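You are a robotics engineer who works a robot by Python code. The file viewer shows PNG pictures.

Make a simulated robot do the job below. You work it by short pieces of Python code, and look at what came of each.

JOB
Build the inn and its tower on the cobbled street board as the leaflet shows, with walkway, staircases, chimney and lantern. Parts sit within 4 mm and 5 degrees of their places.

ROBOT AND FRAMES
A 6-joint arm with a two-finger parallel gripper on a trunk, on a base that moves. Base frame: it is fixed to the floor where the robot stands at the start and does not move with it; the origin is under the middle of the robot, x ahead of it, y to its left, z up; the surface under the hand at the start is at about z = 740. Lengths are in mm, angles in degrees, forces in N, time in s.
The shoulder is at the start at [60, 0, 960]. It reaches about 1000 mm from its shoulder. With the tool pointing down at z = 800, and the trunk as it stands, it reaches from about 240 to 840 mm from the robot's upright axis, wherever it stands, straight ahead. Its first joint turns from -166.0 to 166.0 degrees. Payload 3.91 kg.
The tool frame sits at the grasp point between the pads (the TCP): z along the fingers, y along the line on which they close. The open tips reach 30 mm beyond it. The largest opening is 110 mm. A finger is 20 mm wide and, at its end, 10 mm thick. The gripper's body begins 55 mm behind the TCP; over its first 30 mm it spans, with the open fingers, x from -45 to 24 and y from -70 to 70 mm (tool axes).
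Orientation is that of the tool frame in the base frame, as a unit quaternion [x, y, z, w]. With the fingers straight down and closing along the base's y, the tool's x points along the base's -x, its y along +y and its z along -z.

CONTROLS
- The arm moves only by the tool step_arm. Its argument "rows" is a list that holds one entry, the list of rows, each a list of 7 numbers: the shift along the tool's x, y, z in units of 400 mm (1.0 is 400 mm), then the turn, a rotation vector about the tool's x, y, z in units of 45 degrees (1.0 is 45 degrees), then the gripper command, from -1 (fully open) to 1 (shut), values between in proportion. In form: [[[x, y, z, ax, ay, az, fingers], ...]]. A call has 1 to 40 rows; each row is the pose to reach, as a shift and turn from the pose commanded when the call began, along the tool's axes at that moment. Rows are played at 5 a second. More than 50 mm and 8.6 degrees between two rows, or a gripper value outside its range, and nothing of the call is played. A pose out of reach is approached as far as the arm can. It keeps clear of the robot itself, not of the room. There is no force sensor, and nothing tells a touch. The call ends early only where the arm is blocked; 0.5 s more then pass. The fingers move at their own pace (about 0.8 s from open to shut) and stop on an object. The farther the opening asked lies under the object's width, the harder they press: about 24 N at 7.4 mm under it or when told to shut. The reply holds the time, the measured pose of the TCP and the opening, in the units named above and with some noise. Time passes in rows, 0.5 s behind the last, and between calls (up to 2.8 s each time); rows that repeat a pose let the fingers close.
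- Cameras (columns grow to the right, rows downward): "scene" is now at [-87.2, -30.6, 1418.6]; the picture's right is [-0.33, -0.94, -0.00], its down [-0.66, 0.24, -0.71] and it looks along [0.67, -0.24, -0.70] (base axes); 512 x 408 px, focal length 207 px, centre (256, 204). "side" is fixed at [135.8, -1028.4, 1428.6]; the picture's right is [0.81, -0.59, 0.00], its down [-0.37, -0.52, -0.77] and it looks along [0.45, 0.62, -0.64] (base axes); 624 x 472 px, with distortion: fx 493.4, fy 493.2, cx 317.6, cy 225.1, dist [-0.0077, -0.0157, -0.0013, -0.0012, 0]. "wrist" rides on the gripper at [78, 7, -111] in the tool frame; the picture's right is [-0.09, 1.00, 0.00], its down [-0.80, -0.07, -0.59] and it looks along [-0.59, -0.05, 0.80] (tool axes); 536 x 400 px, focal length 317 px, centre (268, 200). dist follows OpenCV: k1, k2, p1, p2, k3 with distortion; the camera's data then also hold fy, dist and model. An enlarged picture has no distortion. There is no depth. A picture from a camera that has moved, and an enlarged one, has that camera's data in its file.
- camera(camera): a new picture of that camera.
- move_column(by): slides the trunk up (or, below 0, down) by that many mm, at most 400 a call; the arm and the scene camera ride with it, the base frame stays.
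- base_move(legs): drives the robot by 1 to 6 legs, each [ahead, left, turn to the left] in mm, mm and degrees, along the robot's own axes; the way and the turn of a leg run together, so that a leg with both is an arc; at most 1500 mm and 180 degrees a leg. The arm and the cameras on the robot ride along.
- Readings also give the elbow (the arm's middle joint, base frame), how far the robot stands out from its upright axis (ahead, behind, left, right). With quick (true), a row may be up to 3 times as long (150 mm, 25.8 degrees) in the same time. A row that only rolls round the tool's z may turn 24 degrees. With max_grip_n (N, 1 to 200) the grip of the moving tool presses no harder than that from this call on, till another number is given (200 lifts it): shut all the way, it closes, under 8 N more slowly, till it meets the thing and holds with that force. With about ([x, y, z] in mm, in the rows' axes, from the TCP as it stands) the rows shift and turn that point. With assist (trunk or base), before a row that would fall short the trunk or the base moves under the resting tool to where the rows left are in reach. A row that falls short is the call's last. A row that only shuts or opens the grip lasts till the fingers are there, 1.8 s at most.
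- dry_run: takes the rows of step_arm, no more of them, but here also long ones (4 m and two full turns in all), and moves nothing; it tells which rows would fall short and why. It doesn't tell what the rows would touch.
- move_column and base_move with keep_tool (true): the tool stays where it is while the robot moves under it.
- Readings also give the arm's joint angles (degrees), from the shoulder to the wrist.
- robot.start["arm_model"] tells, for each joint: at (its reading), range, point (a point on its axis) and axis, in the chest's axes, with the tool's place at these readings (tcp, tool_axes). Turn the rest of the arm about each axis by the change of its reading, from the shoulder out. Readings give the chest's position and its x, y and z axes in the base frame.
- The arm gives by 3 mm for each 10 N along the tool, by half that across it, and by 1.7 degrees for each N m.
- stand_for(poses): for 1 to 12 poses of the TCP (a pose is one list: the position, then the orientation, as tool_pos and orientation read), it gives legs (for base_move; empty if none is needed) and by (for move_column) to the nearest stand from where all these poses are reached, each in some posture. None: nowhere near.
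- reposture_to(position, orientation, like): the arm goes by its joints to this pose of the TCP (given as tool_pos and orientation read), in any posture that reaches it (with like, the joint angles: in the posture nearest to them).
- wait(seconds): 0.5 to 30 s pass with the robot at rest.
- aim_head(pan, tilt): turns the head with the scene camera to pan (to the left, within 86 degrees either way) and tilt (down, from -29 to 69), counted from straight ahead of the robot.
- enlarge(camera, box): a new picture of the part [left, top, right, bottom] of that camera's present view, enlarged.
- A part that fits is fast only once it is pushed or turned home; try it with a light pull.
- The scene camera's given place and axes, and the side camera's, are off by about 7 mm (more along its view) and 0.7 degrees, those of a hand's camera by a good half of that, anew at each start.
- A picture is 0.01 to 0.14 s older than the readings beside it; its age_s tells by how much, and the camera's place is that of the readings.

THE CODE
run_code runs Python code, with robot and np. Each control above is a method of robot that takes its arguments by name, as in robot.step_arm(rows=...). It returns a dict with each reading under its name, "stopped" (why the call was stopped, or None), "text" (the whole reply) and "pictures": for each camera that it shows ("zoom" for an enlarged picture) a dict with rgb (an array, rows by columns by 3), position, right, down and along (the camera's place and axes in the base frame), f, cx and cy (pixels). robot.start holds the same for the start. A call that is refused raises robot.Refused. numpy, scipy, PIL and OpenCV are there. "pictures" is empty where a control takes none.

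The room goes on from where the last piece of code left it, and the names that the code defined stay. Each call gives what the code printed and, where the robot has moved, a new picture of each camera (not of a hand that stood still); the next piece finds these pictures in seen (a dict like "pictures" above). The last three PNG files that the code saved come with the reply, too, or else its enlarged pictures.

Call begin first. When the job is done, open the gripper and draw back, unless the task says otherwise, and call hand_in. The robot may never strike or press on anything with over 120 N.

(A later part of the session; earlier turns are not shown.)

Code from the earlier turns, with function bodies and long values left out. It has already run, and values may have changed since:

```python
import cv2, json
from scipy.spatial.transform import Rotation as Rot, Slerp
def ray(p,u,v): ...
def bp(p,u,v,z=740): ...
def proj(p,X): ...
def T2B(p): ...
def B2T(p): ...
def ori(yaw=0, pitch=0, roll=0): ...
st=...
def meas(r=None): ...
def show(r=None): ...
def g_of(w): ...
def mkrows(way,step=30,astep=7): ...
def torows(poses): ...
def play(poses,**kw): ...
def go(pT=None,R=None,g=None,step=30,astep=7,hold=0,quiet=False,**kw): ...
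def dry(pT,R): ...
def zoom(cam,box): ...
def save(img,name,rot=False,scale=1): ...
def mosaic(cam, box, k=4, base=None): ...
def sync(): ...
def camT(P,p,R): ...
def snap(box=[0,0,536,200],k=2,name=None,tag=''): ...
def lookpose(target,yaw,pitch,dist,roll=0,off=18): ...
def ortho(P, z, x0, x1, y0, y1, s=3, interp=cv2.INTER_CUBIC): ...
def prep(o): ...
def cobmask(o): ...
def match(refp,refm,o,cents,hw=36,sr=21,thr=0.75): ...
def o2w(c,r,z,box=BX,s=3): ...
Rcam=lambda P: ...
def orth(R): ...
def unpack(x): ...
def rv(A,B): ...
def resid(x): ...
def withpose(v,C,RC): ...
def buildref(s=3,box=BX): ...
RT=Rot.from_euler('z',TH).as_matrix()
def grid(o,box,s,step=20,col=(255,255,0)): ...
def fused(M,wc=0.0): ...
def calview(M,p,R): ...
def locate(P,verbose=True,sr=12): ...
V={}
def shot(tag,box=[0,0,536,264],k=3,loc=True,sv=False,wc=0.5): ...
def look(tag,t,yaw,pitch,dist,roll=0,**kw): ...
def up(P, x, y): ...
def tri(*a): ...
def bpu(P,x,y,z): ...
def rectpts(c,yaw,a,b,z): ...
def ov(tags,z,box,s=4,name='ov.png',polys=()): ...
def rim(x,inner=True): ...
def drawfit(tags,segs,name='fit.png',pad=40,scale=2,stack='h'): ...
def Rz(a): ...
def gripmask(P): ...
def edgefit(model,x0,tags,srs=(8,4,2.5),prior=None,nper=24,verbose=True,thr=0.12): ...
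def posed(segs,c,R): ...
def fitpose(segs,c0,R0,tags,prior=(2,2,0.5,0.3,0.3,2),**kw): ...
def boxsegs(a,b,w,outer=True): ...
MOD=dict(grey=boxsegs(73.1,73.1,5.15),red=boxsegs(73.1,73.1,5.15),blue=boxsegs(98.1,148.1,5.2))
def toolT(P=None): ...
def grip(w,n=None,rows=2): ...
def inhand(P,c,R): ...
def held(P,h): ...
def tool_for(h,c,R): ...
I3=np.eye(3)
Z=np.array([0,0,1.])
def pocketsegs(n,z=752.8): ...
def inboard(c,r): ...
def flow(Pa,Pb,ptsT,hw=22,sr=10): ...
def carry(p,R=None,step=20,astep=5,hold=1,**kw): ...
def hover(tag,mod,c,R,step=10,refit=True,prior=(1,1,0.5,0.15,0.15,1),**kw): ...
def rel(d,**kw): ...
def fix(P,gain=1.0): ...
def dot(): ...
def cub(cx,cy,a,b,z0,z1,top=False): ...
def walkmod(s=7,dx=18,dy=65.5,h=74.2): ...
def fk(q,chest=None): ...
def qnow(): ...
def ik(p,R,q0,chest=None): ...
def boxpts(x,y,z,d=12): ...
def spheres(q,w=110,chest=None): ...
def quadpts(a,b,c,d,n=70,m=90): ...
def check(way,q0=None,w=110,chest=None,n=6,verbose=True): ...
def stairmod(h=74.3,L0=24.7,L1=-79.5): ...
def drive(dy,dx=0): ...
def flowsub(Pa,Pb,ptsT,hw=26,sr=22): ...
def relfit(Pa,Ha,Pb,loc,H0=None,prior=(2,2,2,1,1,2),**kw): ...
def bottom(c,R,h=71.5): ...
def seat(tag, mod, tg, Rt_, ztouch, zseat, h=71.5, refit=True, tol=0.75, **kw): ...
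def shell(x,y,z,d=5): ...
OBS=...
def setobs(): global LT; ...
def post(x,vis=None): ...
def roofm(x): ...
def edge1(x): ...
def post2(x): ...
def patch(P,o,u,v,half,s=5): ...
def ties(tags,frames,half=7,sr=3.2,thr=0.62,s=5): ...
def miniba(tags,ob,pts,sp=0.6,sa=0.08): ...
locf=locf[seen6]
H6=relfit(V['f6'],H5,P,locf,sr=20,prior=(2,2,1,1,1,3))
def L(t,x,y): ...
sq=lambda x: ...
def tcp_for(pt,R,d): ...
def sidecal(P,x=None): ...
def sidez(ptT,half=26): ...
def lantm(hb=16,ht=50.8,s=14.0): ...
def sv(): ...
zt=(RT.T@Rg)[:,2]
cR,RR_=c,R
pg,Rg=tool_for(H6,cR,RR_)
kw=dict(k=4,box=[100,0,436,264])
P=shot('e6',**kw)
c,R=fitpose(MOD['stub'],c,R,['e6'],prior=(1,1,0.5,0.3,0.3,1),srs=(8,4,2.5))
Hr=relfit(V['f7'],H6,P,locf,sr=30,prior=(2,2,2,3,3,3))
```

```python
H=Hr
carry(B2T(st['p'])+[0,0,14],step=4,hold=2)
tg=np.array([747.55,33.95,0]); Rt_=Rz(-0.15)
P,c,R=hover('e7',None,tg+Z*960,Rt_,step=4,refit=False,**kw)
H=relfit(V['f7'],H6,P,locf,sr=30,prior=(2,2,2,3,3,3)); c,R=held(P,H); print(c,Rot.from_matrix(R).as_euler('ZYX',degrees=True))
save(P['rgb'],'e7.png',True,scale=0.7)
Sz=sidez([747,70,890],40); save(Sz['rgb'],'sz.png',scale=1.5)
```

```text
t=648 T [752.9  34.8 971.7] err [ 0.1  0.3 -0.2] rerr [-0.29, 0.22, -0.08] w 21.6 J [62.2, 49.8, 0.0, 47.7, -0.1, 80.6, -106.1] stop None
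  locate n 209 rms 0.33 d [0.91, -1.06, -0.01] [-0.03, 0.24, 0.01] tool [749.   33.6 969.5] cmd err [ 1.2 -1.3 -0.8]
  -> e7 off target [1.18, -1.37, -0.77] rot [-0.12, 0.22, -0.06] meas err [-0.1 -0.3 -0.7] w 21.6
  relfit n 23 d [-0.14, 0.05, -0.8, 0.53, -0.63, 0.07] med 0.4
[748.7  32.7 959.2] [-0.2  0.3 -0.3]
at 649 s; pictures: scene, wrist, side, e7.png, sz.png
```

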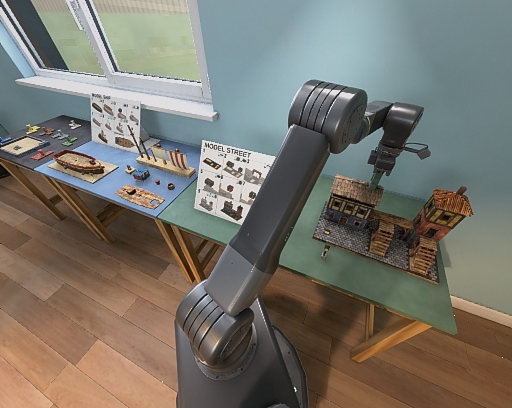

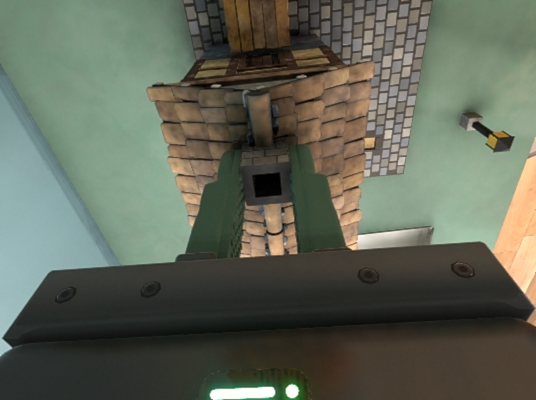

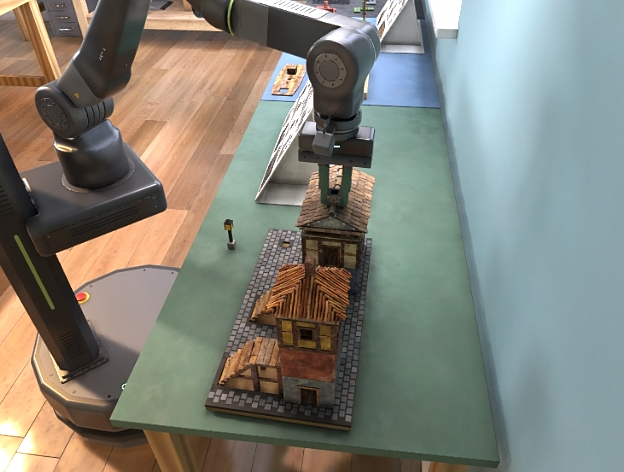

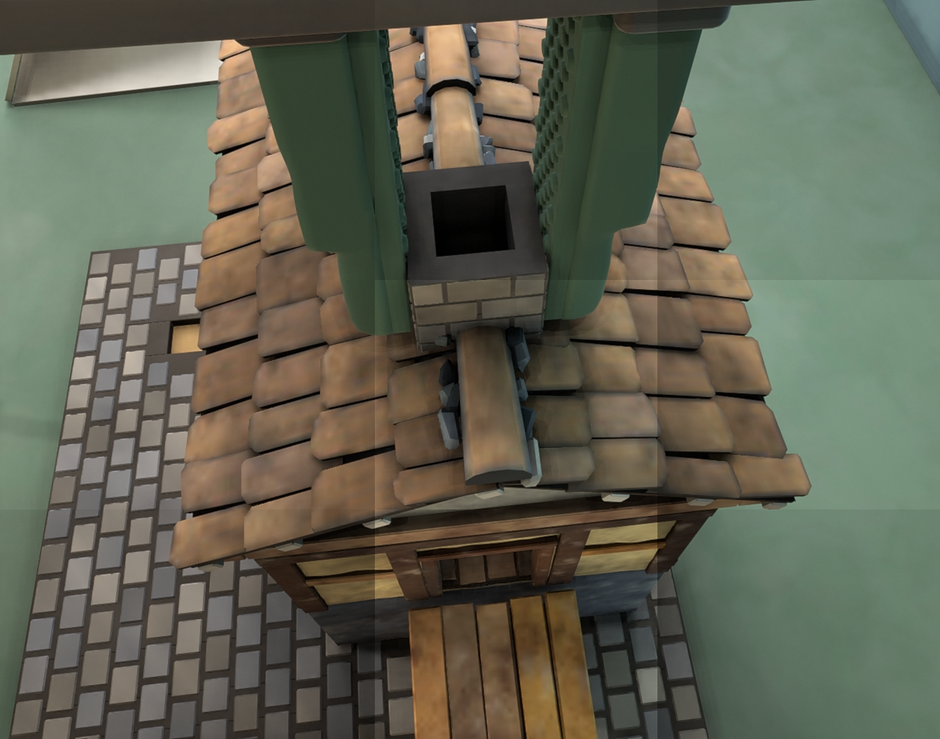

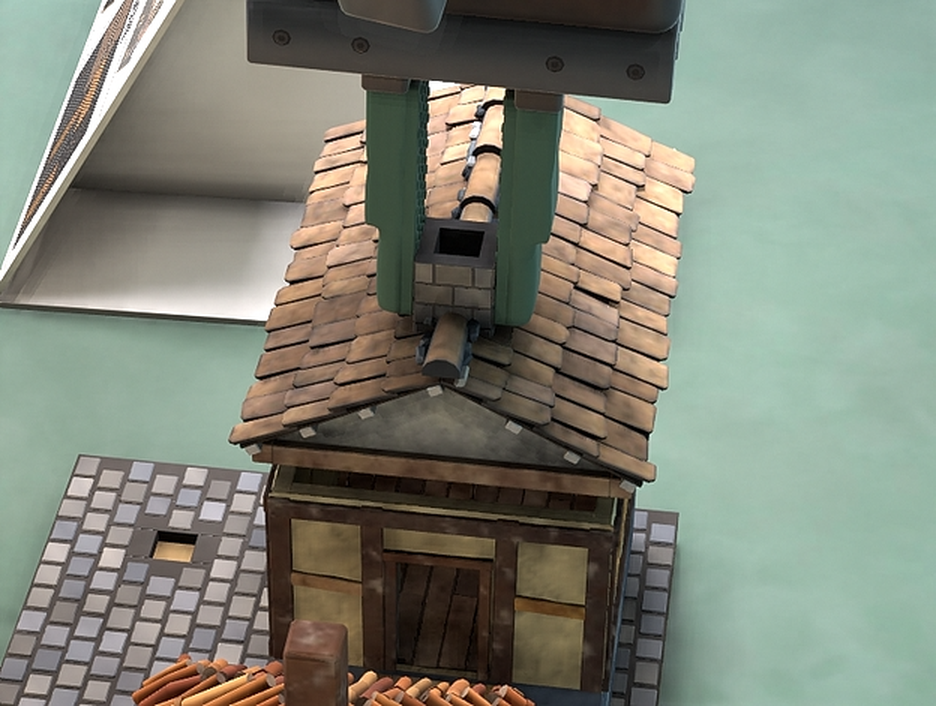

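```python
print([ (k,np.round(toolT(V[k])[0],0).tolist()) for k in V if k[0] in 'f' and 'pt' in V[k]])
print(np.round(np.array(MOD['upper']).reshape(-1,6),1))
```

```text
[('f1', [848.0, 450.0, 899.0]), ('f2', [870.0, 545.0, 876.0]), ('f3', [829.0, 715.0, 848.0]), ('f2b', [869.0, 546.0, 877.0]), ('f1b', [848.0, 450.0, 899.0]), ('f3b', [829.0, 715.0, 848.0]), ('f4', [873.0, 538.0, 870.0]), ('f5', [873.0, 539.0, 830.0]), ('f6', [873.0, 538.0, 813.0]), ('f2c', [869.0, 545.0, 877.0]), ('f6c', [873.0, 539.0, 813.0]), ('f5c', [873.0, 540.0, 830.0]), ('f4c', [873.0, 538.0, 870.0]), ('f1c', [848.0, 450.0, 899.0]), ('f7', [874.0, 538.0, 813.0]), ('f8', [873.0, 538.0, 817.0]), ('f9', [873.0, 538.0, 817.0]), ('f10', [747.0, 32.0, 982.0]), ('f11', [746.0, 32.0, 983.0]), ('f12', [749.0, 36.0, 968.0]), ('f13a', [748.0, 35.0, 963.0]), ('f13b', [747.0, 35.0, 959.0]), ('f13c', [747.0, 36.0, 955.0]), ('f14', [747.0, 35.0, 955.0]), ('f15', [748.0, 35.0, 999.0]), ('f16', [748.0, 35.0, 999.0]), ('f17', [734.0, 30.0, 1010.0]), ('f18', [745.0, 29.0, 1011.0])]
[[ 49.   74.    0.  -49.   74.    0. ]
 [-49.   74.    0.  -49.  -74.    0. ]
 [-49.  -74.    0.   49.  -74.    0. ]
 [ 49.  -74.    0.   49.   74.    0. ]
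 [ 43.8  68.8   0.  -43.8  68.8   0. ]
 [-43.8  68.8   0.  -43.8 -68.8   0. ]
 [-43.8 -68.8   0.   43.8 -68.8   0. ]
 [ 43.8 -68.8   0.   43.8  68.8   0. ]]
at 649 s; pictures: none, as the robot has not moved
```

```python
def rectify(P,o,u,v,nu,nv,res=0.2):
    a,b=np.meshgrid(np.arange(nu)*res,np.arange(nv)*res)
    X=np.array(o)+a[...,None]*np.array(u)+b[...,None]*np.array(v)
    uv=proj(P,X.reshape(-1,3)@RT.T).reshape(nv,nu,2).astype('f4')-0.5
    return cv2.remap(P['rgb'],uv[...,0],uv[...,1],cv2.INTER_CUBIC)
ims=[rectify(V[t],[690,4.2,890],[1,0,0],[0,0,-1],580,400) for t in ['f12','e7']]
ga,gb=[prep(i) for i in ims]
for (x0,x1,y0,y1) in [(60,180,120,330),(200,380,120,330),(400,520,120,330)]:
    res=cv2.matchTemplate(gb[y0-30:y1+30,x0-30:x1+30],ga[y0:y1,x0:x1],cv2.TM_CCOEFF_NORMED); y,x=np.unravel_index(res.argmax(),res.shape); print((x-30)*0.2,(y-30)*0.2,res.max())
save(np.hstack(ims),'cmp.png')
```

```text
0.2 -1.6 0.9504664
0.0 -2.0 0.8681421
-0.6000000000000001 -2.2 0.93382317
at 649 s; pictures: cmp.png
```

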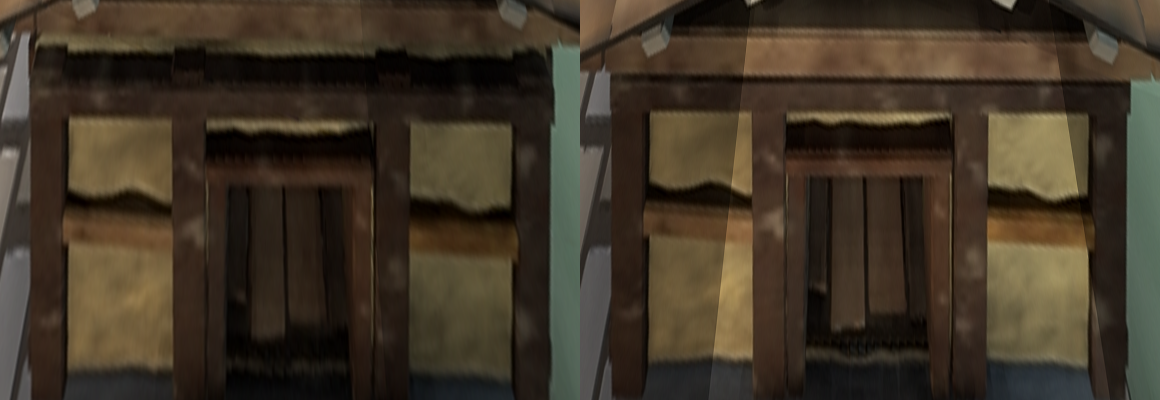

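```python
fix(P,0.8); tg=np.array([747.55,34.2,0])
P,c,R=seat('e8',None,tg,Rt_,949.9,944.9,h=64,refit=False,tol=0.55,**kw)
Hn=relfit(V['f7'],H6,P,locf,sr=30,prior=(2,2,2,3,3,3)); c,R=held(P,Hn); print(c,Rot.from_matrix(R).as_euler('ZYX',degrees=True))
Sz=sidez([747,70,890],40); save(Sz['rgb'],'sz.png',scale=1.5)
```

```text
locate n 206 rms 0.33 d [0.38, -0.75, 0.0] [-0.04, 0.26, 0.06] tool [747.4  34.9 961. ] cmd err [-0.4 -0.1 -1. ]
  -> e8a off target [-0.42, -0.17, -1.02] rot [-0.26, 0.21, -0.09] meas err [-1.1  0.8 -1.2] w 21.6
   bottom off [-0.65, -0.46]
  locate n 185 rms 0.23 d [-0.5, -0.08, 0.45] [-0.13, 0.06, 0.06] tool [747.5  35.7 961.9] cmd err [-0.2  0.6  0.1]
  -> e8a off target [-0.15, 0.62, 0.1] rot [-0.17, -0.33, -0.07] meas err [0.8 1.9 0.3] w 21.6
   bottom off [0.22, 0.42]
  locate n 200 rms 0.22 d [-0.04, 0.05, 0.23] [-0.05, 0.06, 0.14] tool [747.   35.4 957.9] cmd err [-0.7  0.3  0.1]
  -> e8b off target [-0.66, 0.27, 0.15] rot [-0.21, -0.39, -0.06] meas err [-1.6  1.1  0.2] w 21.6
  locate n 210 rms 0.29 d [-0.2, -0.38, -1.32] [0.1, 0.21, 0.05] tool [747.7  34.6 953.8] cmd err [-0.1 -0.5  0.2]
  -> e8c off target [-0.12, -0.43, 0.18] rot [0.16, 0.27, -0.11] meas err [0.9 0.5 2.5] w 21.6
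  relfit n 23 d [-0.09, 0.12, -0.85, 0.49, -0.66, 0.08] med 0.42
[747.4  33.7 943.5] [-0.3  0.3  0.2]
at 653 s; pictures: scene, wrist, side, sz.png
```

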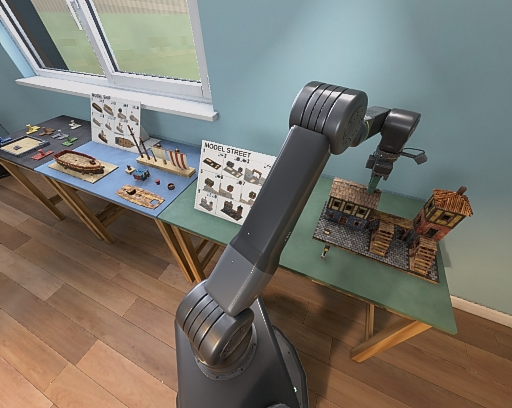

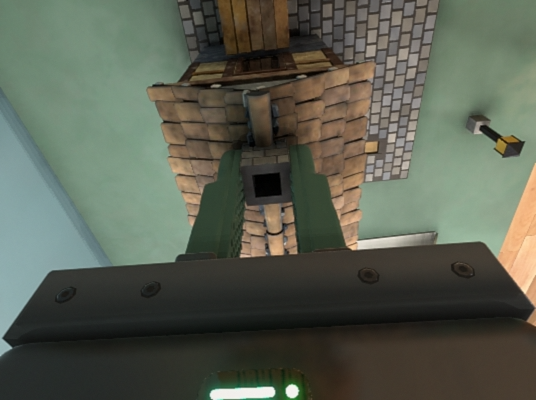

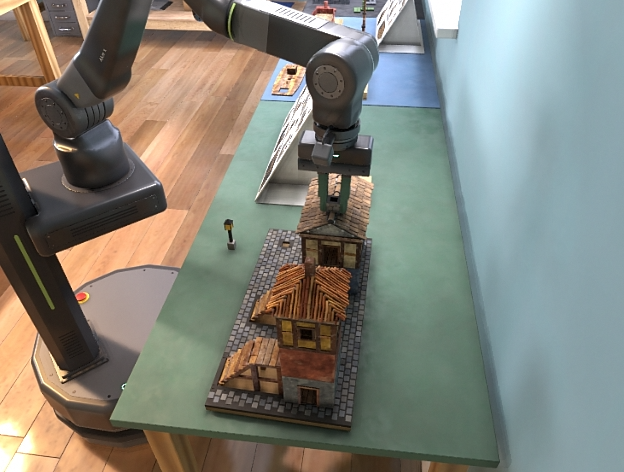

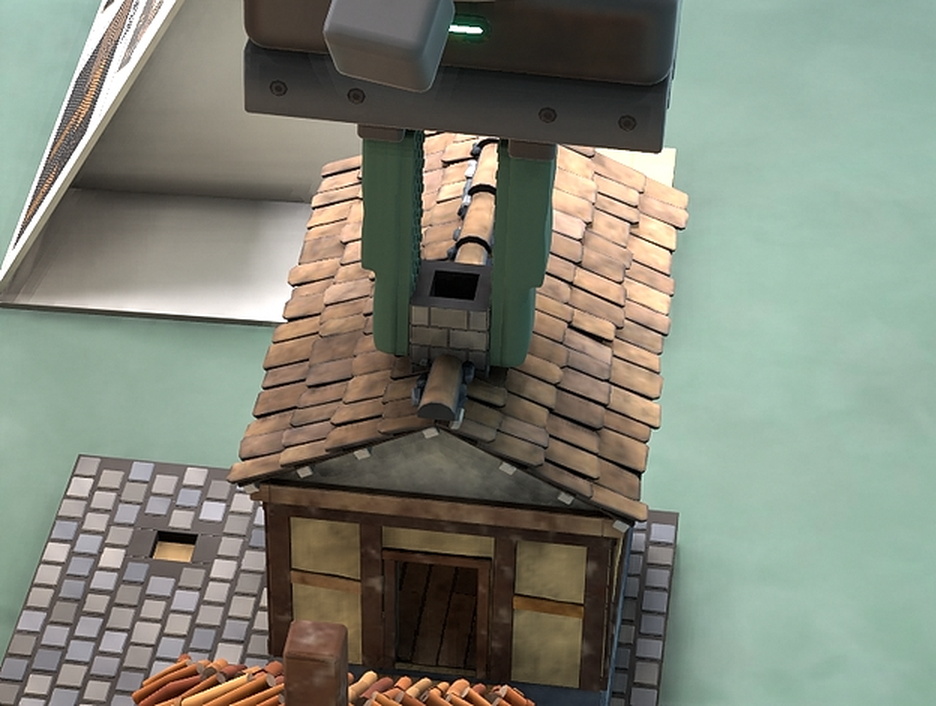

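```python
carry(B2T(st['p'])+[0,0,1.0],step=2,hold=1)
grip(42,rows=3)
go(B2T(st['p'])+[0,0,45],step=12,hold=2)
P=shot('e9',**kw); c,R=fitpose(MOD['stub'],np.array([747.4,33.7,943.7]),I3,['e9'],prior=(2,2,0.5,0.3,0.3,2),srs=(8,4,2.5))
go([745,40,1015],ori(90,0),quiet=True); go([745,45,1015],ori(0,0),hold=2)
P=shot('e10'); 
go([747,45,1015],ori(-90,0),hold=2); P=shot('e11')
c,R=fitpose(MOD['stub'],c,R,['e9','e10','e11'],prior=(3,3,3,8,8,8),srs=(8,4,2.5)); cS,RS=c,R
drawfit(['e9','e10','e11'],posed(MOD['stub'],c,R),'fit.png',pad=90,scale=1.5)
save(V['e10']['rgb'],'e10.png',True)
```

```text
t=653 T [748.9  35.2 956.2] err [1.2 0.1 1.6] rerr [0.32, -0.14, -0.18] w 21.6 J [62.2, 51.0, 0.0, 48.3, -0.5, 81.3, -106.0] stop None
t=655 T [748.7  35.5 956.3] err [0.9 0.4 1.7] rerr [-0.14, -0.07, -0.02] w 41.5 J [62.0, 50.8, 0.0, 48.8, -0.8, 80.8, -105.8] stop None
t=656 T [746.3  35.3 999.6] err [-1.4  0.2 -0. ] rerr [-0.14, -0.07, -0.02] w 41.5 J [62.0, 49.1, 0.0, 44.5, -0.8, 86.7, -105.9] stop None
  locate n 232 rms 0.26 d [1.01, -0.49, -0.82] [0.03, 0.06, -0.0] tool [747.7  34.6 998.8] cmd err [ 0.  -0.4 -0.9]
  fit [0.0, 0.29, -0.78, -0.11, -0.09, 0.08] n 190 med 0.32
  part at [747.4, 33.99, 942.92] yaw,pitch,roll [0.08, -0.09, -0.11]
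t=660 T [ 745.6   46.1 1014.4] err [ 0.6  1.1 -0.6] rerr [0.0, 0.0, 0.1] w 41.5 J [61.5, 47.5, 0.0, 44.7, 0.1, 87.7, -16.1] stop None
  locate n 47 rms 0.22 d [0.11, 0.02, -0.63] [-0.01, 0.02, -0.03] tool [ 745.3   45.1 1014.1] cmd err [ 0.3  0.1 -0.9]
t=663 T [ 748.1   46.7 1015.4] err [1.1 1.7 0.4] rerr [0.15, 0.06, 0.05] w 41.5 J [61.4, 47.9, 0.0, 44.0, 0.0, 88.2, 74.0] stop None
  locate n 181 rms 0.16 d [0.05, -0.23, 0.62] [0.02, -0.02, -0.05] tool [ 747.4   45.3 1016. ] cmd err [0.4 0.3 1. ]
  fit [-0.07, -0.07, 0.2, 0.05, -1.64, -0.23] n 553 med 0.57
  part at [747.34, 33.91, 943.11] yaw,pitch,roll [-0.15, -1.73, -0.06]
at 663 s; pictures: scene, wrist, side, fit.png, e10.png
```

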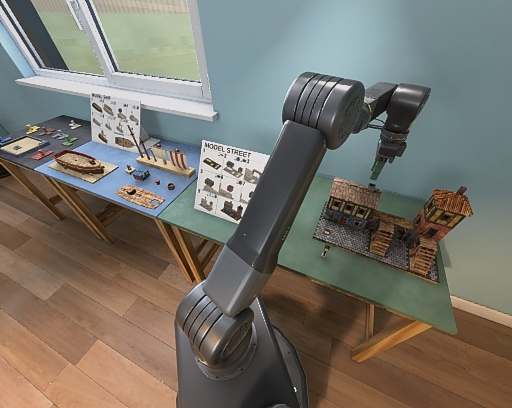

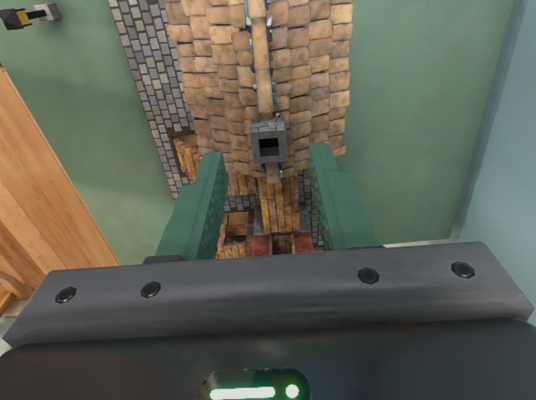

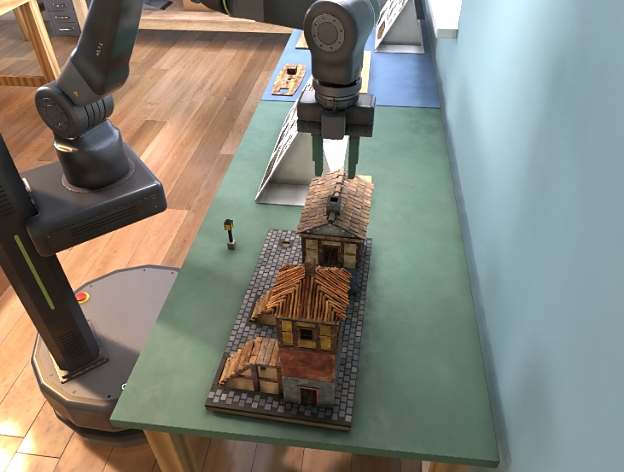

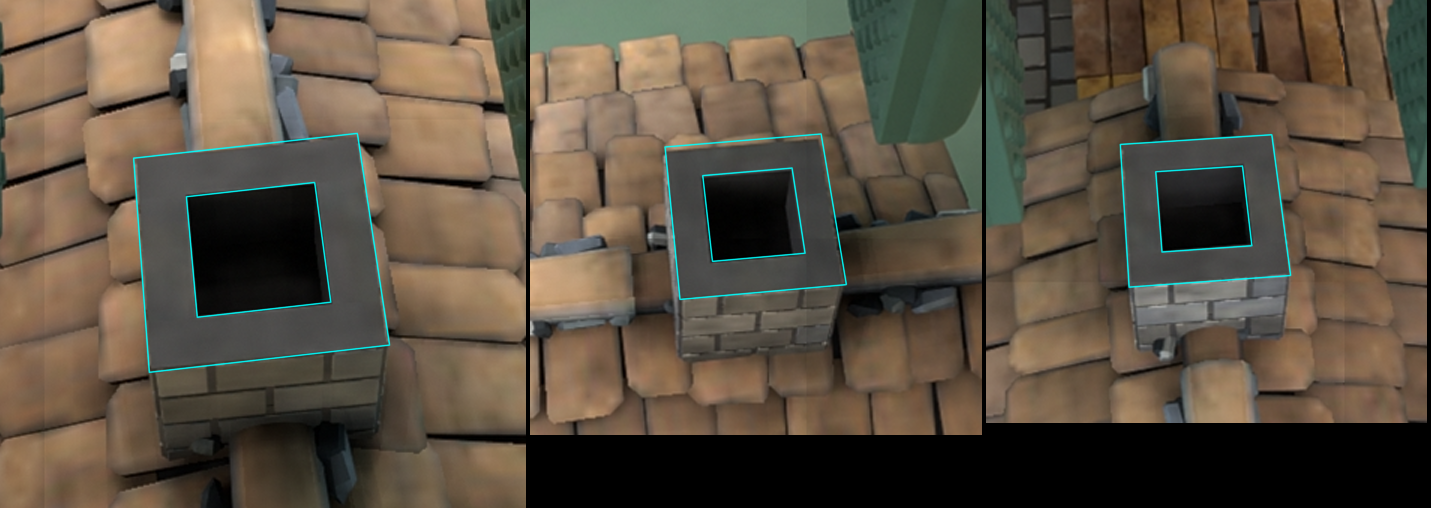

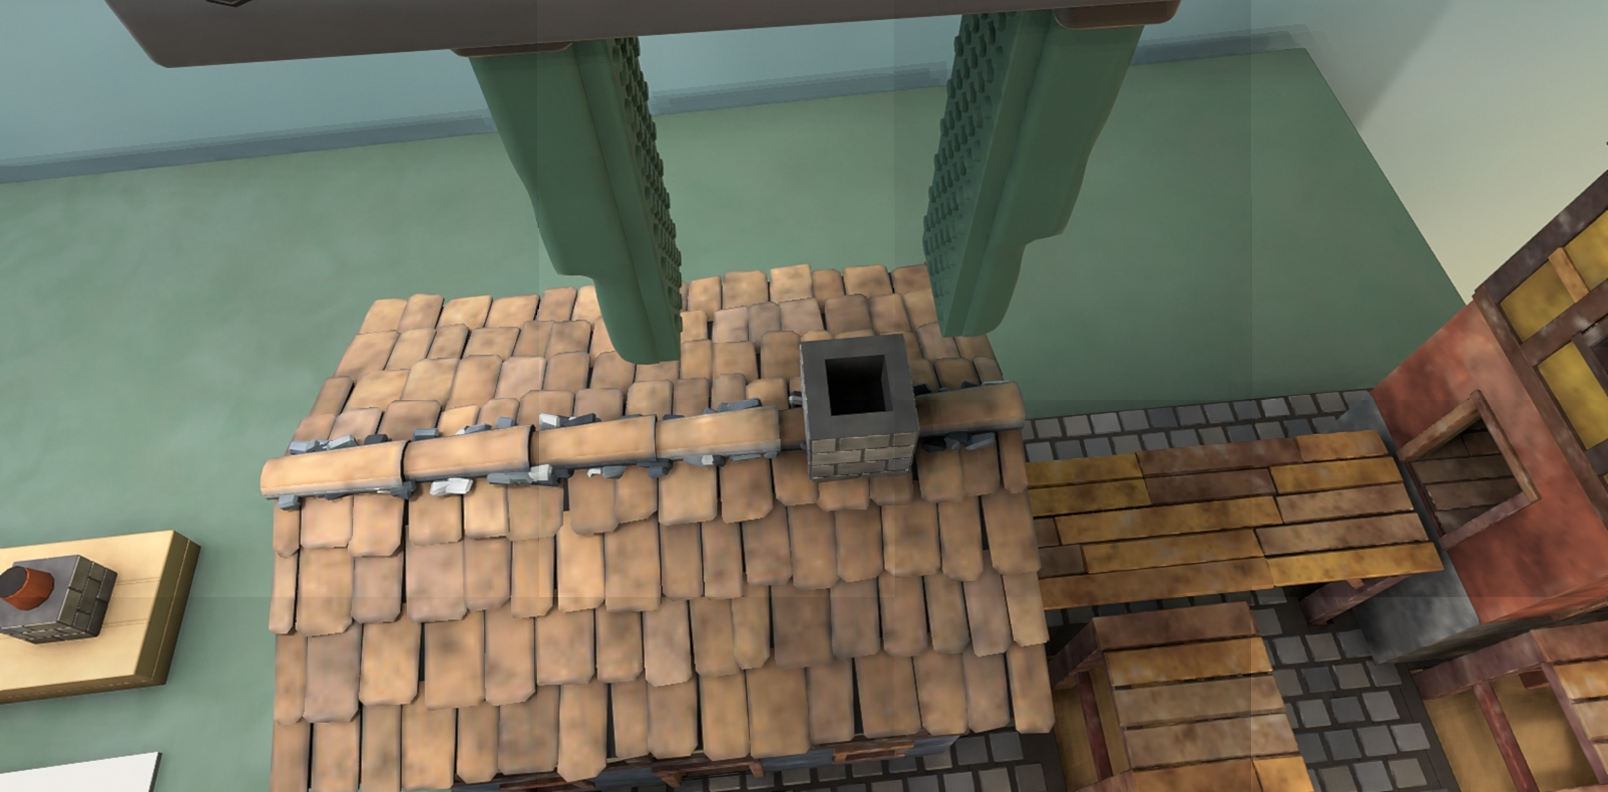

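```python
print(V['f15']['rgb'].shape,V['f16']['rgb'].shape,V['e9']['rgb'].shape)
Pa=V['f16'] if V['f16']['rgb'].shape==V['e9']['rgb'].shape else V['f15']
if Pa['rgb'].shape==V['e9']['rgb'].shape:
    Ha=inhand(Pa,np.array([747.17,33.7,943.2]),I3)
    loc2=[[x,y,-17-abs(x)*0.56] for x in (-55,-45,-30,30,45,55) for y in (-25,-15,0)]+[[0,0,0],[11,-11,0],[-11,-11,0],[0,-25,-15]]
    Hb=relfit(Pa,Ha,V['e9'],loc2,sr=30,prior=(3,3,3,5,5,5)); c,R=held(V['e9'],Hb); print(c,Rot.from_matrix(R).as_euler('ZYX',degrees=True))
print(np.round(np.array(MOD['cap']).reshape(-1,6),1))
Rl=ori(0,20); cap=np.array([525,110,808.3])
pl=tcp_for(cap+[0,0,-2],Rl,16); print(pl)
zl=(RT.T@Rl)[:,2]
q=check([([747,45,1015],ori(0,0)),([600,80,1015],ori(0,10)),([520,105,960],Rl),(pl-zl*70,Rl),(pl,Rl)],w=36)
ph=tcp_for(np.array([637.65,123.6,818])+[0,0,-2],Rl,16)
check([(pl+[0,0,40],Rl),(ph+[0,0,25],Rl),(ph,Rl)],q0=q,w=36)
```

```text
(792, 1608, 3) (1056, 1072, 3) (1056, 1344, 3)
[[ 7.8  7.8  0.  -7.8  7.8  0. ]
 [-7.8  7.8  0.  -7.8 -7.8  0. ]
 [-7.8 -7.8  0.   7.8 -7.8  0. ]
 [ 7.8 -7.8  0.   7.8  7.8  0. ]]
[519.5 110.  821.3]
[ 747   45 1015] q [ 61.5  48.1  43.7  -0.   88.1 -15.9] ikerr 0.0 jmargin 27 leaflet {'fing': 37}
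[ 600   80 1015] q [ 63.5  24.4  81.9   3.4  64.1 -19.2] ikerr 0.0 jmargin 32 leaflet {'fing': 37}
[520 105 960] q [ 65.6  15.6 104.4  10.2  41.6 -26.6] ikerr 0.0 jmargin 48 leaflet {}
[495.6 110.  887.1] q [ 66.5  21.4 112.2  14.9  28.3 -32.9] ikerr 0.0 jmargin 40 leaflet {'fing': 44}
[519.5 110.  821.3] q [ 65.4  32.7 110.6  21.   18.9 -38.8] ikerr 0.0 jmargin 40 leaflet {'wrist': 86, 'body': 58, 'fing': 10}
[519.5 110.  861.3] q [ 65.1  27.  110.1  15.8  24.8 -32.9] ikerr 0.0 jmargin 41 leaflet {'body': 64, 'fing': 10}
[632.2 123.6 856. ] q [ 58.4  36.4  95.4   9.   28.9 -20. ] ikerr 0.0 jmargin 44 leaflet {'wrist': 80, 'body': 38, 'fing': 15}
[632.2 123.6 831. ] q [ 58.4  39.2  96.   10.1  25.5 -21.3] ikerr 0.0 jmargin 56 leaflet {'wrist': 67, 'body': 33, 'cam': 73, 'fing': 44}
at 663 s; pictures: none, as the robot has not moved
```

```python
go([747,45,1015],ori(0,0),quiet=True); go([600,80,1015],ori(0,10),quiet=True); go([520,105,960],Rl,g=g_of(38),quiet=True)
go(pl-zl*70,Rl,step=15,hold=2)
P=shot('g1')
print(tri(('e4',68,367),('e2',131/0.7,(822-554)/0.7),('e3',1098/0.7,(1622-1109)/0.7)))
c,R=fitpose(lantm(),cap,I3,['g1','e2','e4'],prior=(3,3,2,0.5,0.5,4),srs=(10,5,2.5))
drawfit(['g1','e2','e4'],posed(lantm(),c,R),'fit.png',pad=40,scale=2.5)
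save(P['rgb'],'g1.png',True)
```

```text
t=670 T [494.5 109.8 887.9] err [-1.1 -0.2  0.8] rerr [0.06, 0.06, 0.13] w 37.8 J [66.7, 21.3, 0.0, 112.2, 14.9, 28.7, -33.2] stop None
  locate n 382 rms 0.13 d [-0.71, -0.57, 0.36] [-0.04, 0.0, -0.03] tool [494.3 108.6 887.7] cmd err [-1.3 -1.4  0.5]
(array([527.2, 110.2, 807.8]), np.float64(1.08))
  fit [0.94, 0.27, -1.03, 0.05, -0.0, 0.7] n 741 med 0.30
  part at [525.94, 110.27, 807.27] yaw,pitch,roll [0.7, -0.0, 0.05]
at 670 s; pictures: scene, wrist, side, fit.png, g1.png
```

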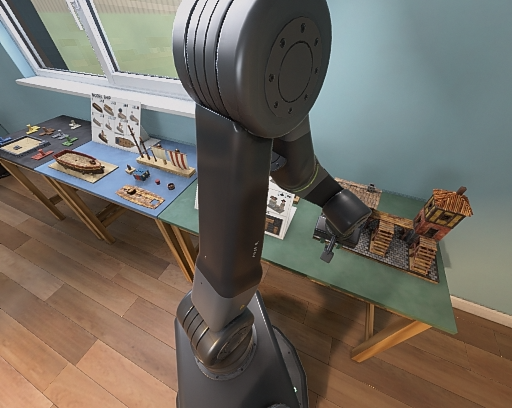

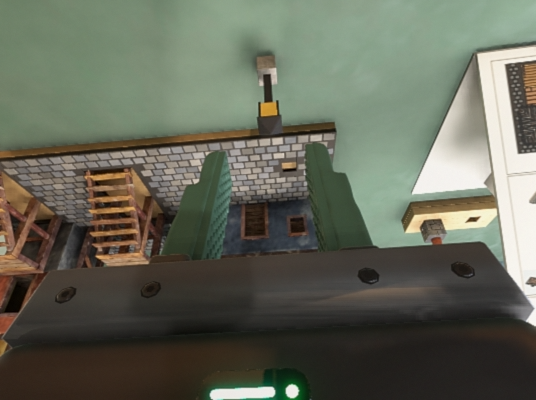

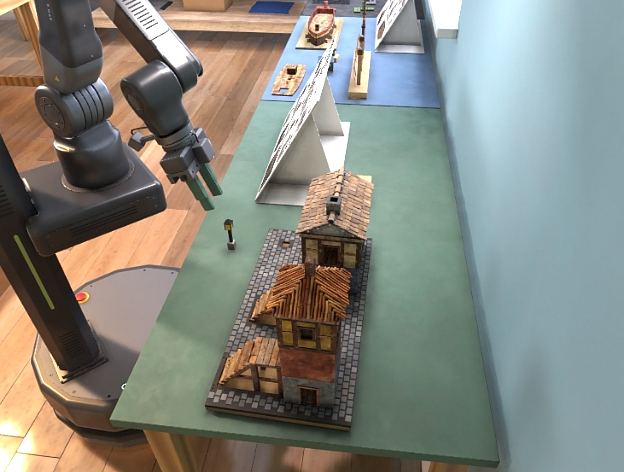

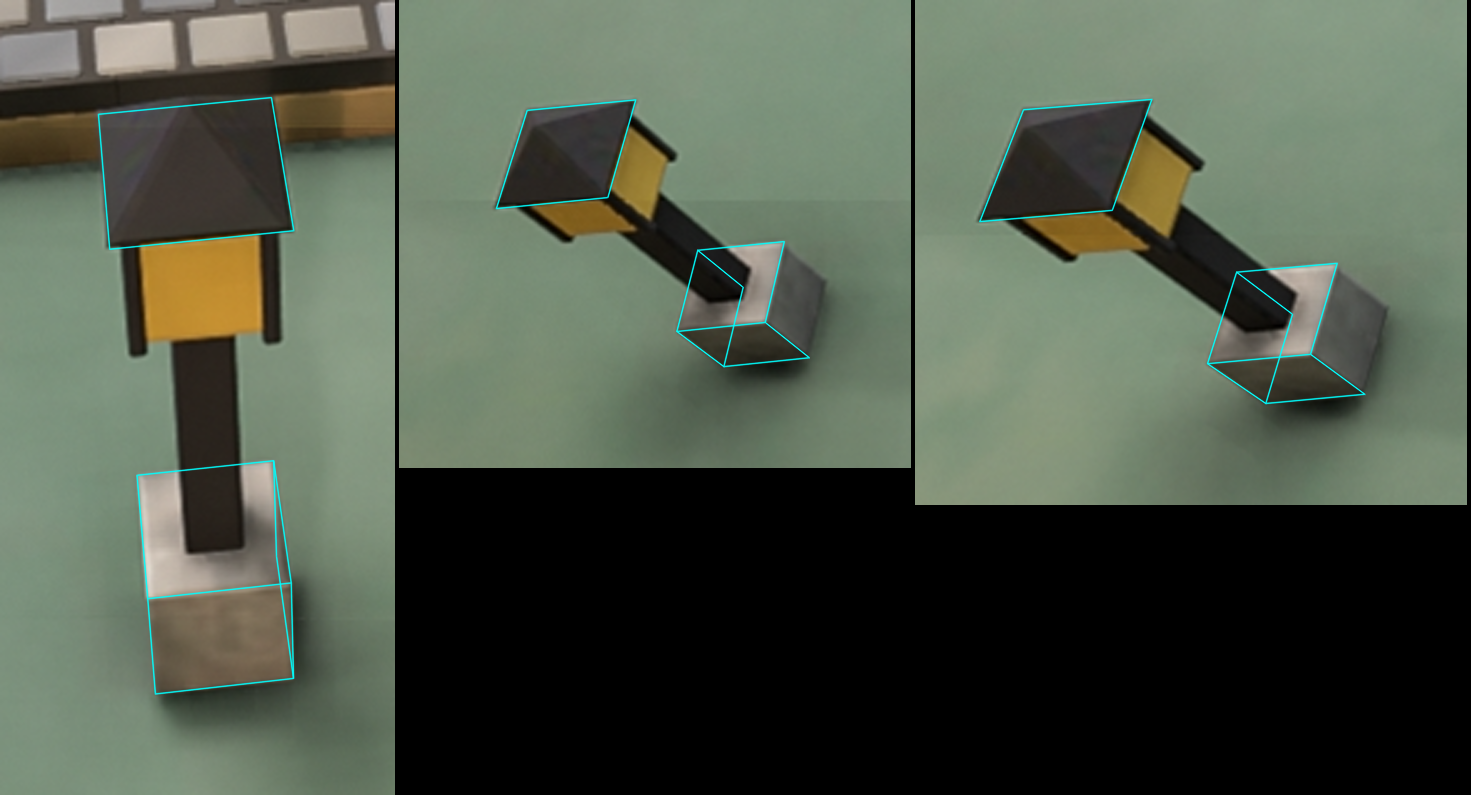

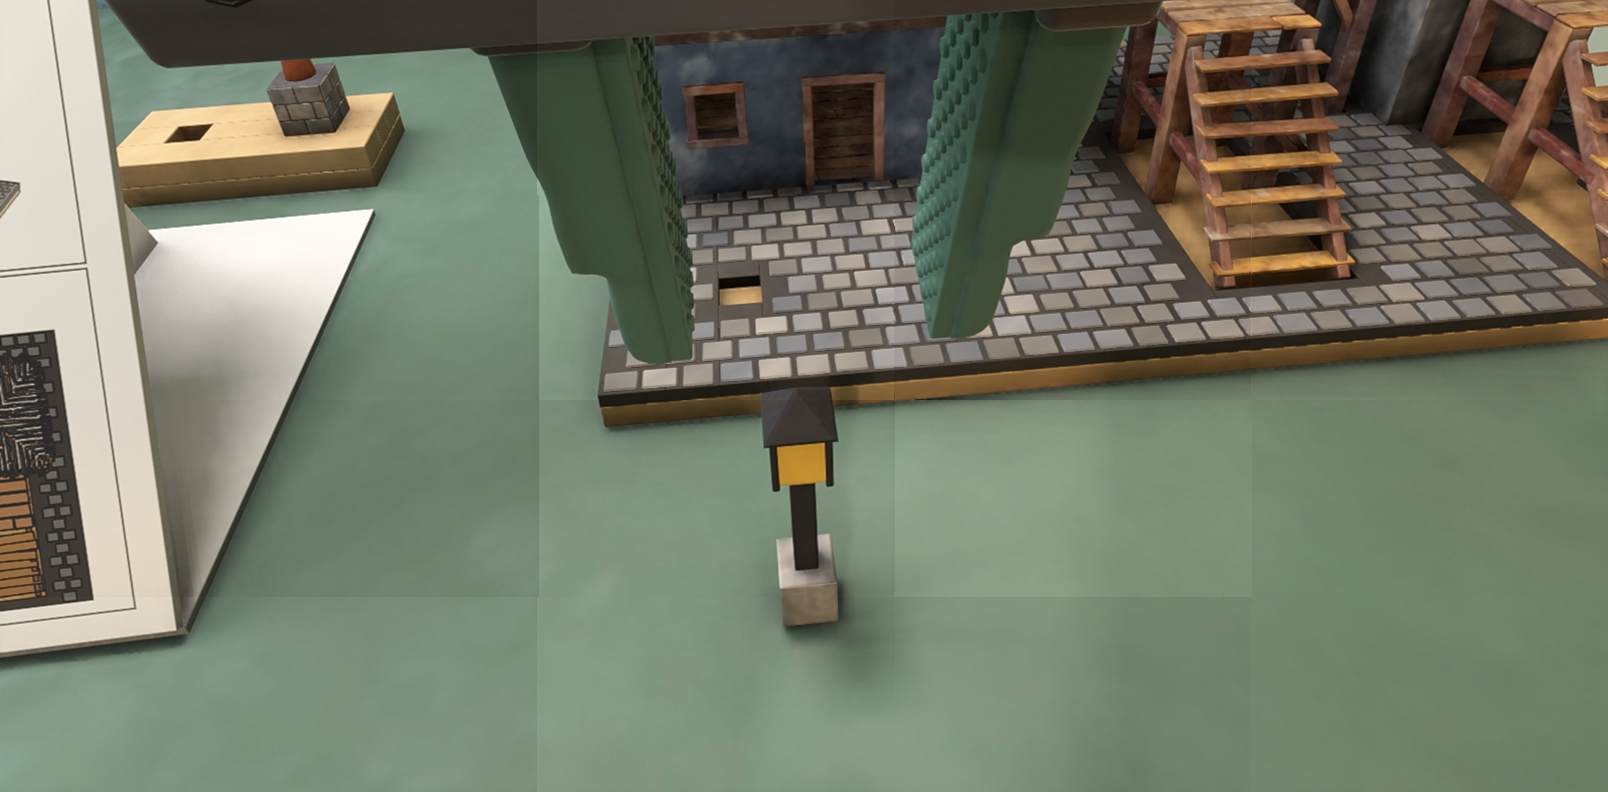

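```python
cL,RL=c,R; fix(P,0.7)
Rl=ori(0.6,20); zl=(RT.T@Rl)[:,2]
pl=tcp_for(cL+[0,0,-2],Rl,16)
go(pl-zl*30,Rl,step=12,hold=2); P=shot('g2',**kw); fix(P,0.5)
c,R=fitpose(lantm(),cL,RL,['g2'],prior=(1,2,0.5,0.2,0.2,2),srs=(8,4,2.5)); inhand(P,c,R)
go(pl,Rl,step=8,hold=2); P=shot('g3',**kw)
c,R=fitpose(lantm(),cL,RL,['g3'],prior=(1,2,0.5,0.2,0.2,2),srs=(8,4,2.5)); inhand(P,c,R)
drawfit(['g2','g3'],posed(lantm(),c,R),'fit.png',pad=120,scale=1.3)
```

```text
t=672 T [509.3 109.5 848.2] err [-0.9 -0.6 -0.3] rerr [0.04, 0.22, -0.06] w 37.8 J [65.9, 28.3, 0.0, 111.4, 18.4, 22.8, -36.9] stop None
  locate n 232 rms 0.19 d [0.12, -0.06, -0.57] [-0.01, -0.02, 0.07] tool [509.9 109.3 847.1] cmd err [-0.3 -0.8 -1.4]
  fit [-0.48, 0.16, 0.48, -0.2, -0.01, -0.6] n 238 med 0.32
  part at [525.47, 110.43, 807.75] yaw,pitch,roll [0.1, -0.01, -0.14]
  in hand [-1.35, 0.89, 42.27] rot [-179.47, -19.76, 179.61]
t=673 T [520.4 110.4 820.7] err [-0.1  0.2  0.4] rerr [-0.21, -0.38, 0.0] w 37.8 J [65.3, 32.9, 0.0, 110.7, 22.0, 18.5, -40.2] stop None
  locate n 216 rms 0.22 d [0.09, 0.83, -0.63] [0.0, 0.02, 0.06] tool [520.6 111.1 819.9] cmd err [ 0.1  0.9 -0.4]
  fit [-0.65, 0.03, 0.49, -0.06, -0.11, -0.55] n 218 med 0.31
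  part at [525.29, 110.3, 807.76] yaw,pitch,roll [0.15, -0.11, -0.01]
  in hand [-0.17, -0.87, 13.06] rot [-179.48, -20.23, 179.94]
at 673 s; pictures: scene, wrist, side, fit.png
```

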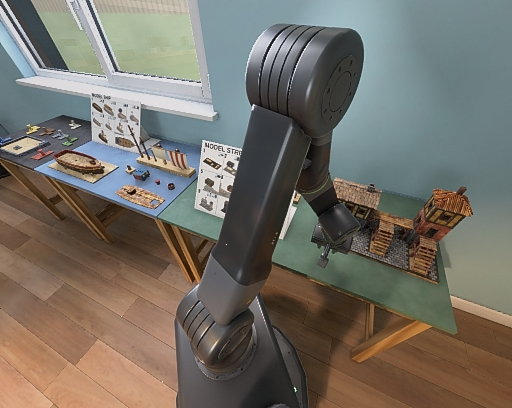

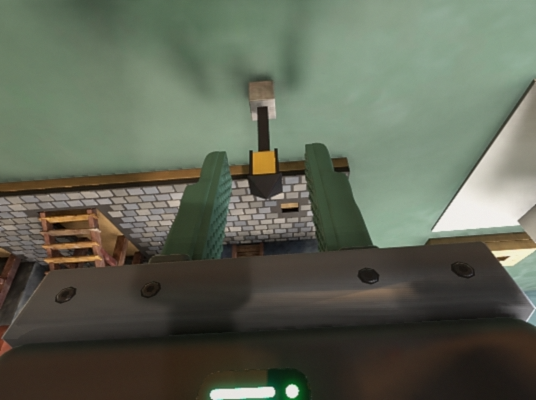

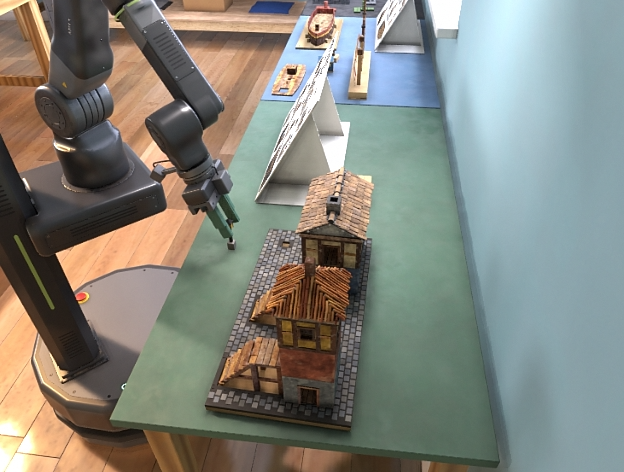

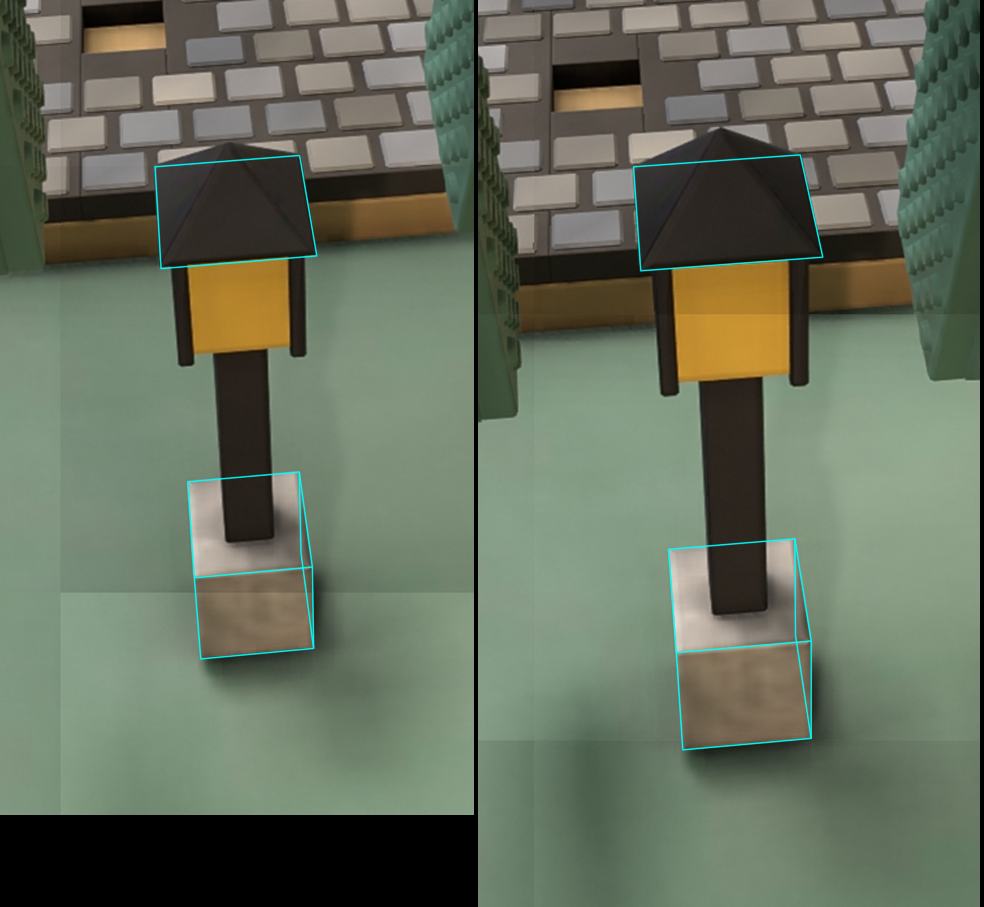

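```python
cL,RL=c,R
go(B2T(st['p'])+[0,-0.8,0],ori(0.2,20),step=2,hold=2)
grip(24,rows=2)
grip(0,200,rows=3)
P=shot('g4',**kw)
c,R=fitpose(lantm(),cL,RL,['g4'],prior=(1,2,0.3,1,1,2),srs=(8,4,2.5)); H=inhand(P,c,R)
drawfit(['g4'],posed(lantm(),c,R),'fit.png',pad=120,scale=1.3)
```

```text
t=674 T [520.2 110.9 820.4] err [-0.2  1.5  0.1] rerr [-0.13, -0.39, -0.1] w 37.8 J [65.3, 32.8, 0.0, 110.7, 21.6, 18.5, -39.4] stop None
t=675 T [520.  110.3 820.5] err [-0.4  0.9  0.2] rerr [-0.1, -0.4, -0.25] w 24.0 J [65.3, 32.9, 0.0, 110.7, 21.7, 18.4, -39.4] stop None
t=676 T [521.6 110.3 821.1] err [1.1 0.9 0.8] rerr [0.04, -0.19, -0.07] w 15.0 J [65.4, 32.9, 0.0, 110.5, 21.6, 18.7, -39.3] stop None
  locate n 199 rms 0.18 d [-0.54, -0.05, 0.26] [-0.02, -0.0, -0.02] tool [521.  109.9 820.8] cmd err [0.5 0.5 0.4]
  fit [-0.12, 0.11, 0.33, 0.13, 0.06, -0.65] n 154 med 0.24
  part at [525.17, 110.4, 808.09] yaw,pitch,roll [-0.5, -0.05, 0.12]
  in hand [0.47, 0.53, 13.32] rot [-179.36, -20.12, 179.9]
at 676 s; pictures: scene, wrist, side, fit.png
```

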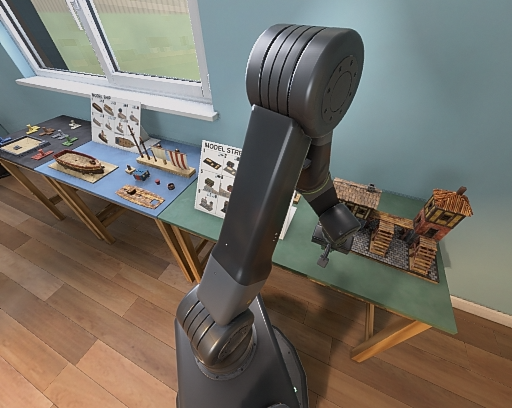

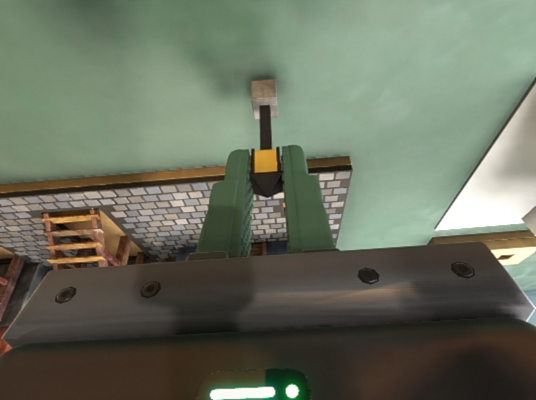

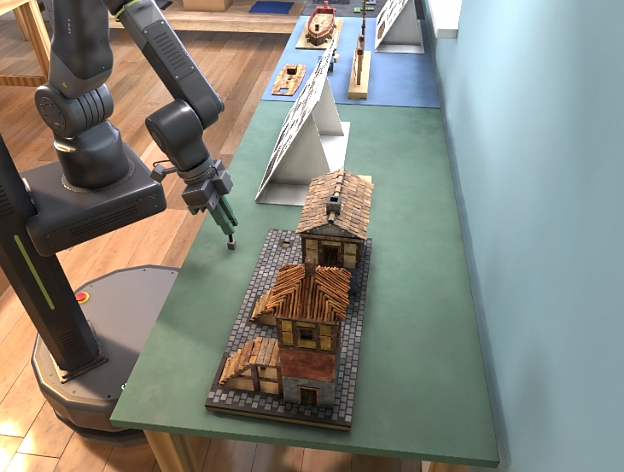

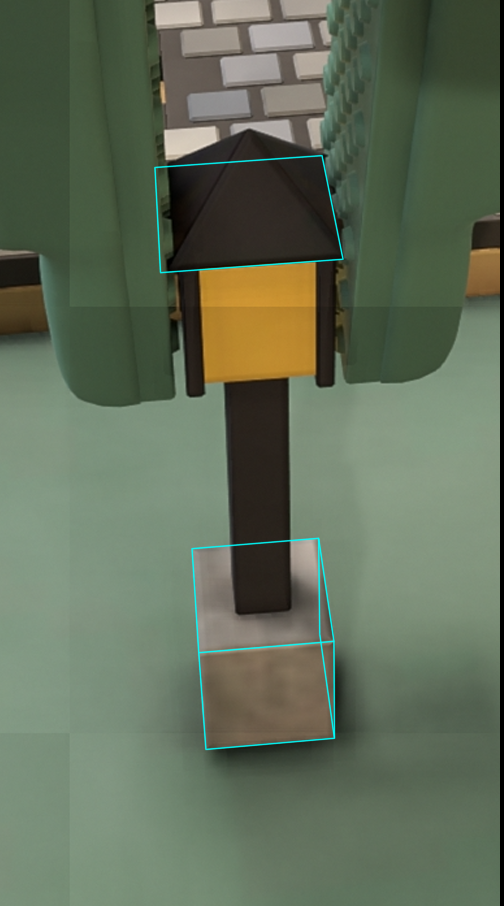

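```python
carry(B2T(st['p'])+[0,0,35],step=8,hold=2)
P=shot('g5',**kw); c,R=fitpose(lantm(),*held(P,H),['g5'],prior=(0.7,2,0.3,0.7,1,2),srs=(8,4,2.5)); H=inhand(P,c,R)
OBS.pop('lant',None); setobs()
hole=np.array([637.65,123.6,0])
p1,R1=tool_for(H,hole+Z*843,I3); p2,R2=tool_for(H,hole+Z*816,I3)
print(p1,p2,'tool z',(RT.T@R1)[:,2],'angle to ori(0,20)',np.linalg.norm(Rot.from_matrix(R1@ori(0,20).T).as_rotvec(degrees=True)))
check([(p1,R1),(p2,R2)],w=36)
# re-measure the hole in the recent views
x=edgefit(sq,[637.65,123.6,0,14.75,752.8],['g1','g2','g3','e2','e4'],srs=(5,3,2),prior=(2,2,2,1,0.4))
drawfit(['g1','g2','g3','e2','e4'],sq(x),'fit.png',pad=30,scale=3)
```

```text
t=678 T [519.5 110.4 856.5] err [-0.9  1.   1.2] rerr [0.04, -0.19, -0.07] w 15.0 J [65.0, 27.6, 0.0, 110.3, 16.7, 23.8, -33.9] stop None
  locate n 235 rms 0.21 d [0.27, 0.52, 0.22] [-0.02, -0.02, -0.0] tool [520.  110.3 856.1] cmd err [-0.4  0.9  0.8]
  fit [0.2, 0.47, -0.15, -0.54, 0.05, -0.02] n 179 med 0.30
  part at [524.38, 111.35, 843.29] yaw,pitch,roll [-0.54, 0.02, -0.4]
  in hand [0.34, 1.0, 13.53] rot [-179.33, -20.17, 179.35]
[633.3 122.5 855.8] [633.3 122.5 828.8] tool z [ 0.3  0.  -0.9] angle to ori(0,20) 0.7756072042722026
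[633.3 122.5 855.8] q [ 58.8  36.7  94.9  10.6  29.2 -22.2] ikerr 0.0 jmargin 44 leaflet {'wrist': 79, 'body': 37, 'fing': 42}
[633.3 122.5 828.8] q [ 58.9  39.8  95.5  11.9  25.7 -23.8] ikerr 0.0 jmargin 57 leaflet {'wrist': 65, 'body': 31, 'fing': 42}
  fit [637.68, 123.55, 0.68, 14.65, 752.52] n 453 med 0.23
at 678 s; pictures: scene, wrist, side, fit.png
```

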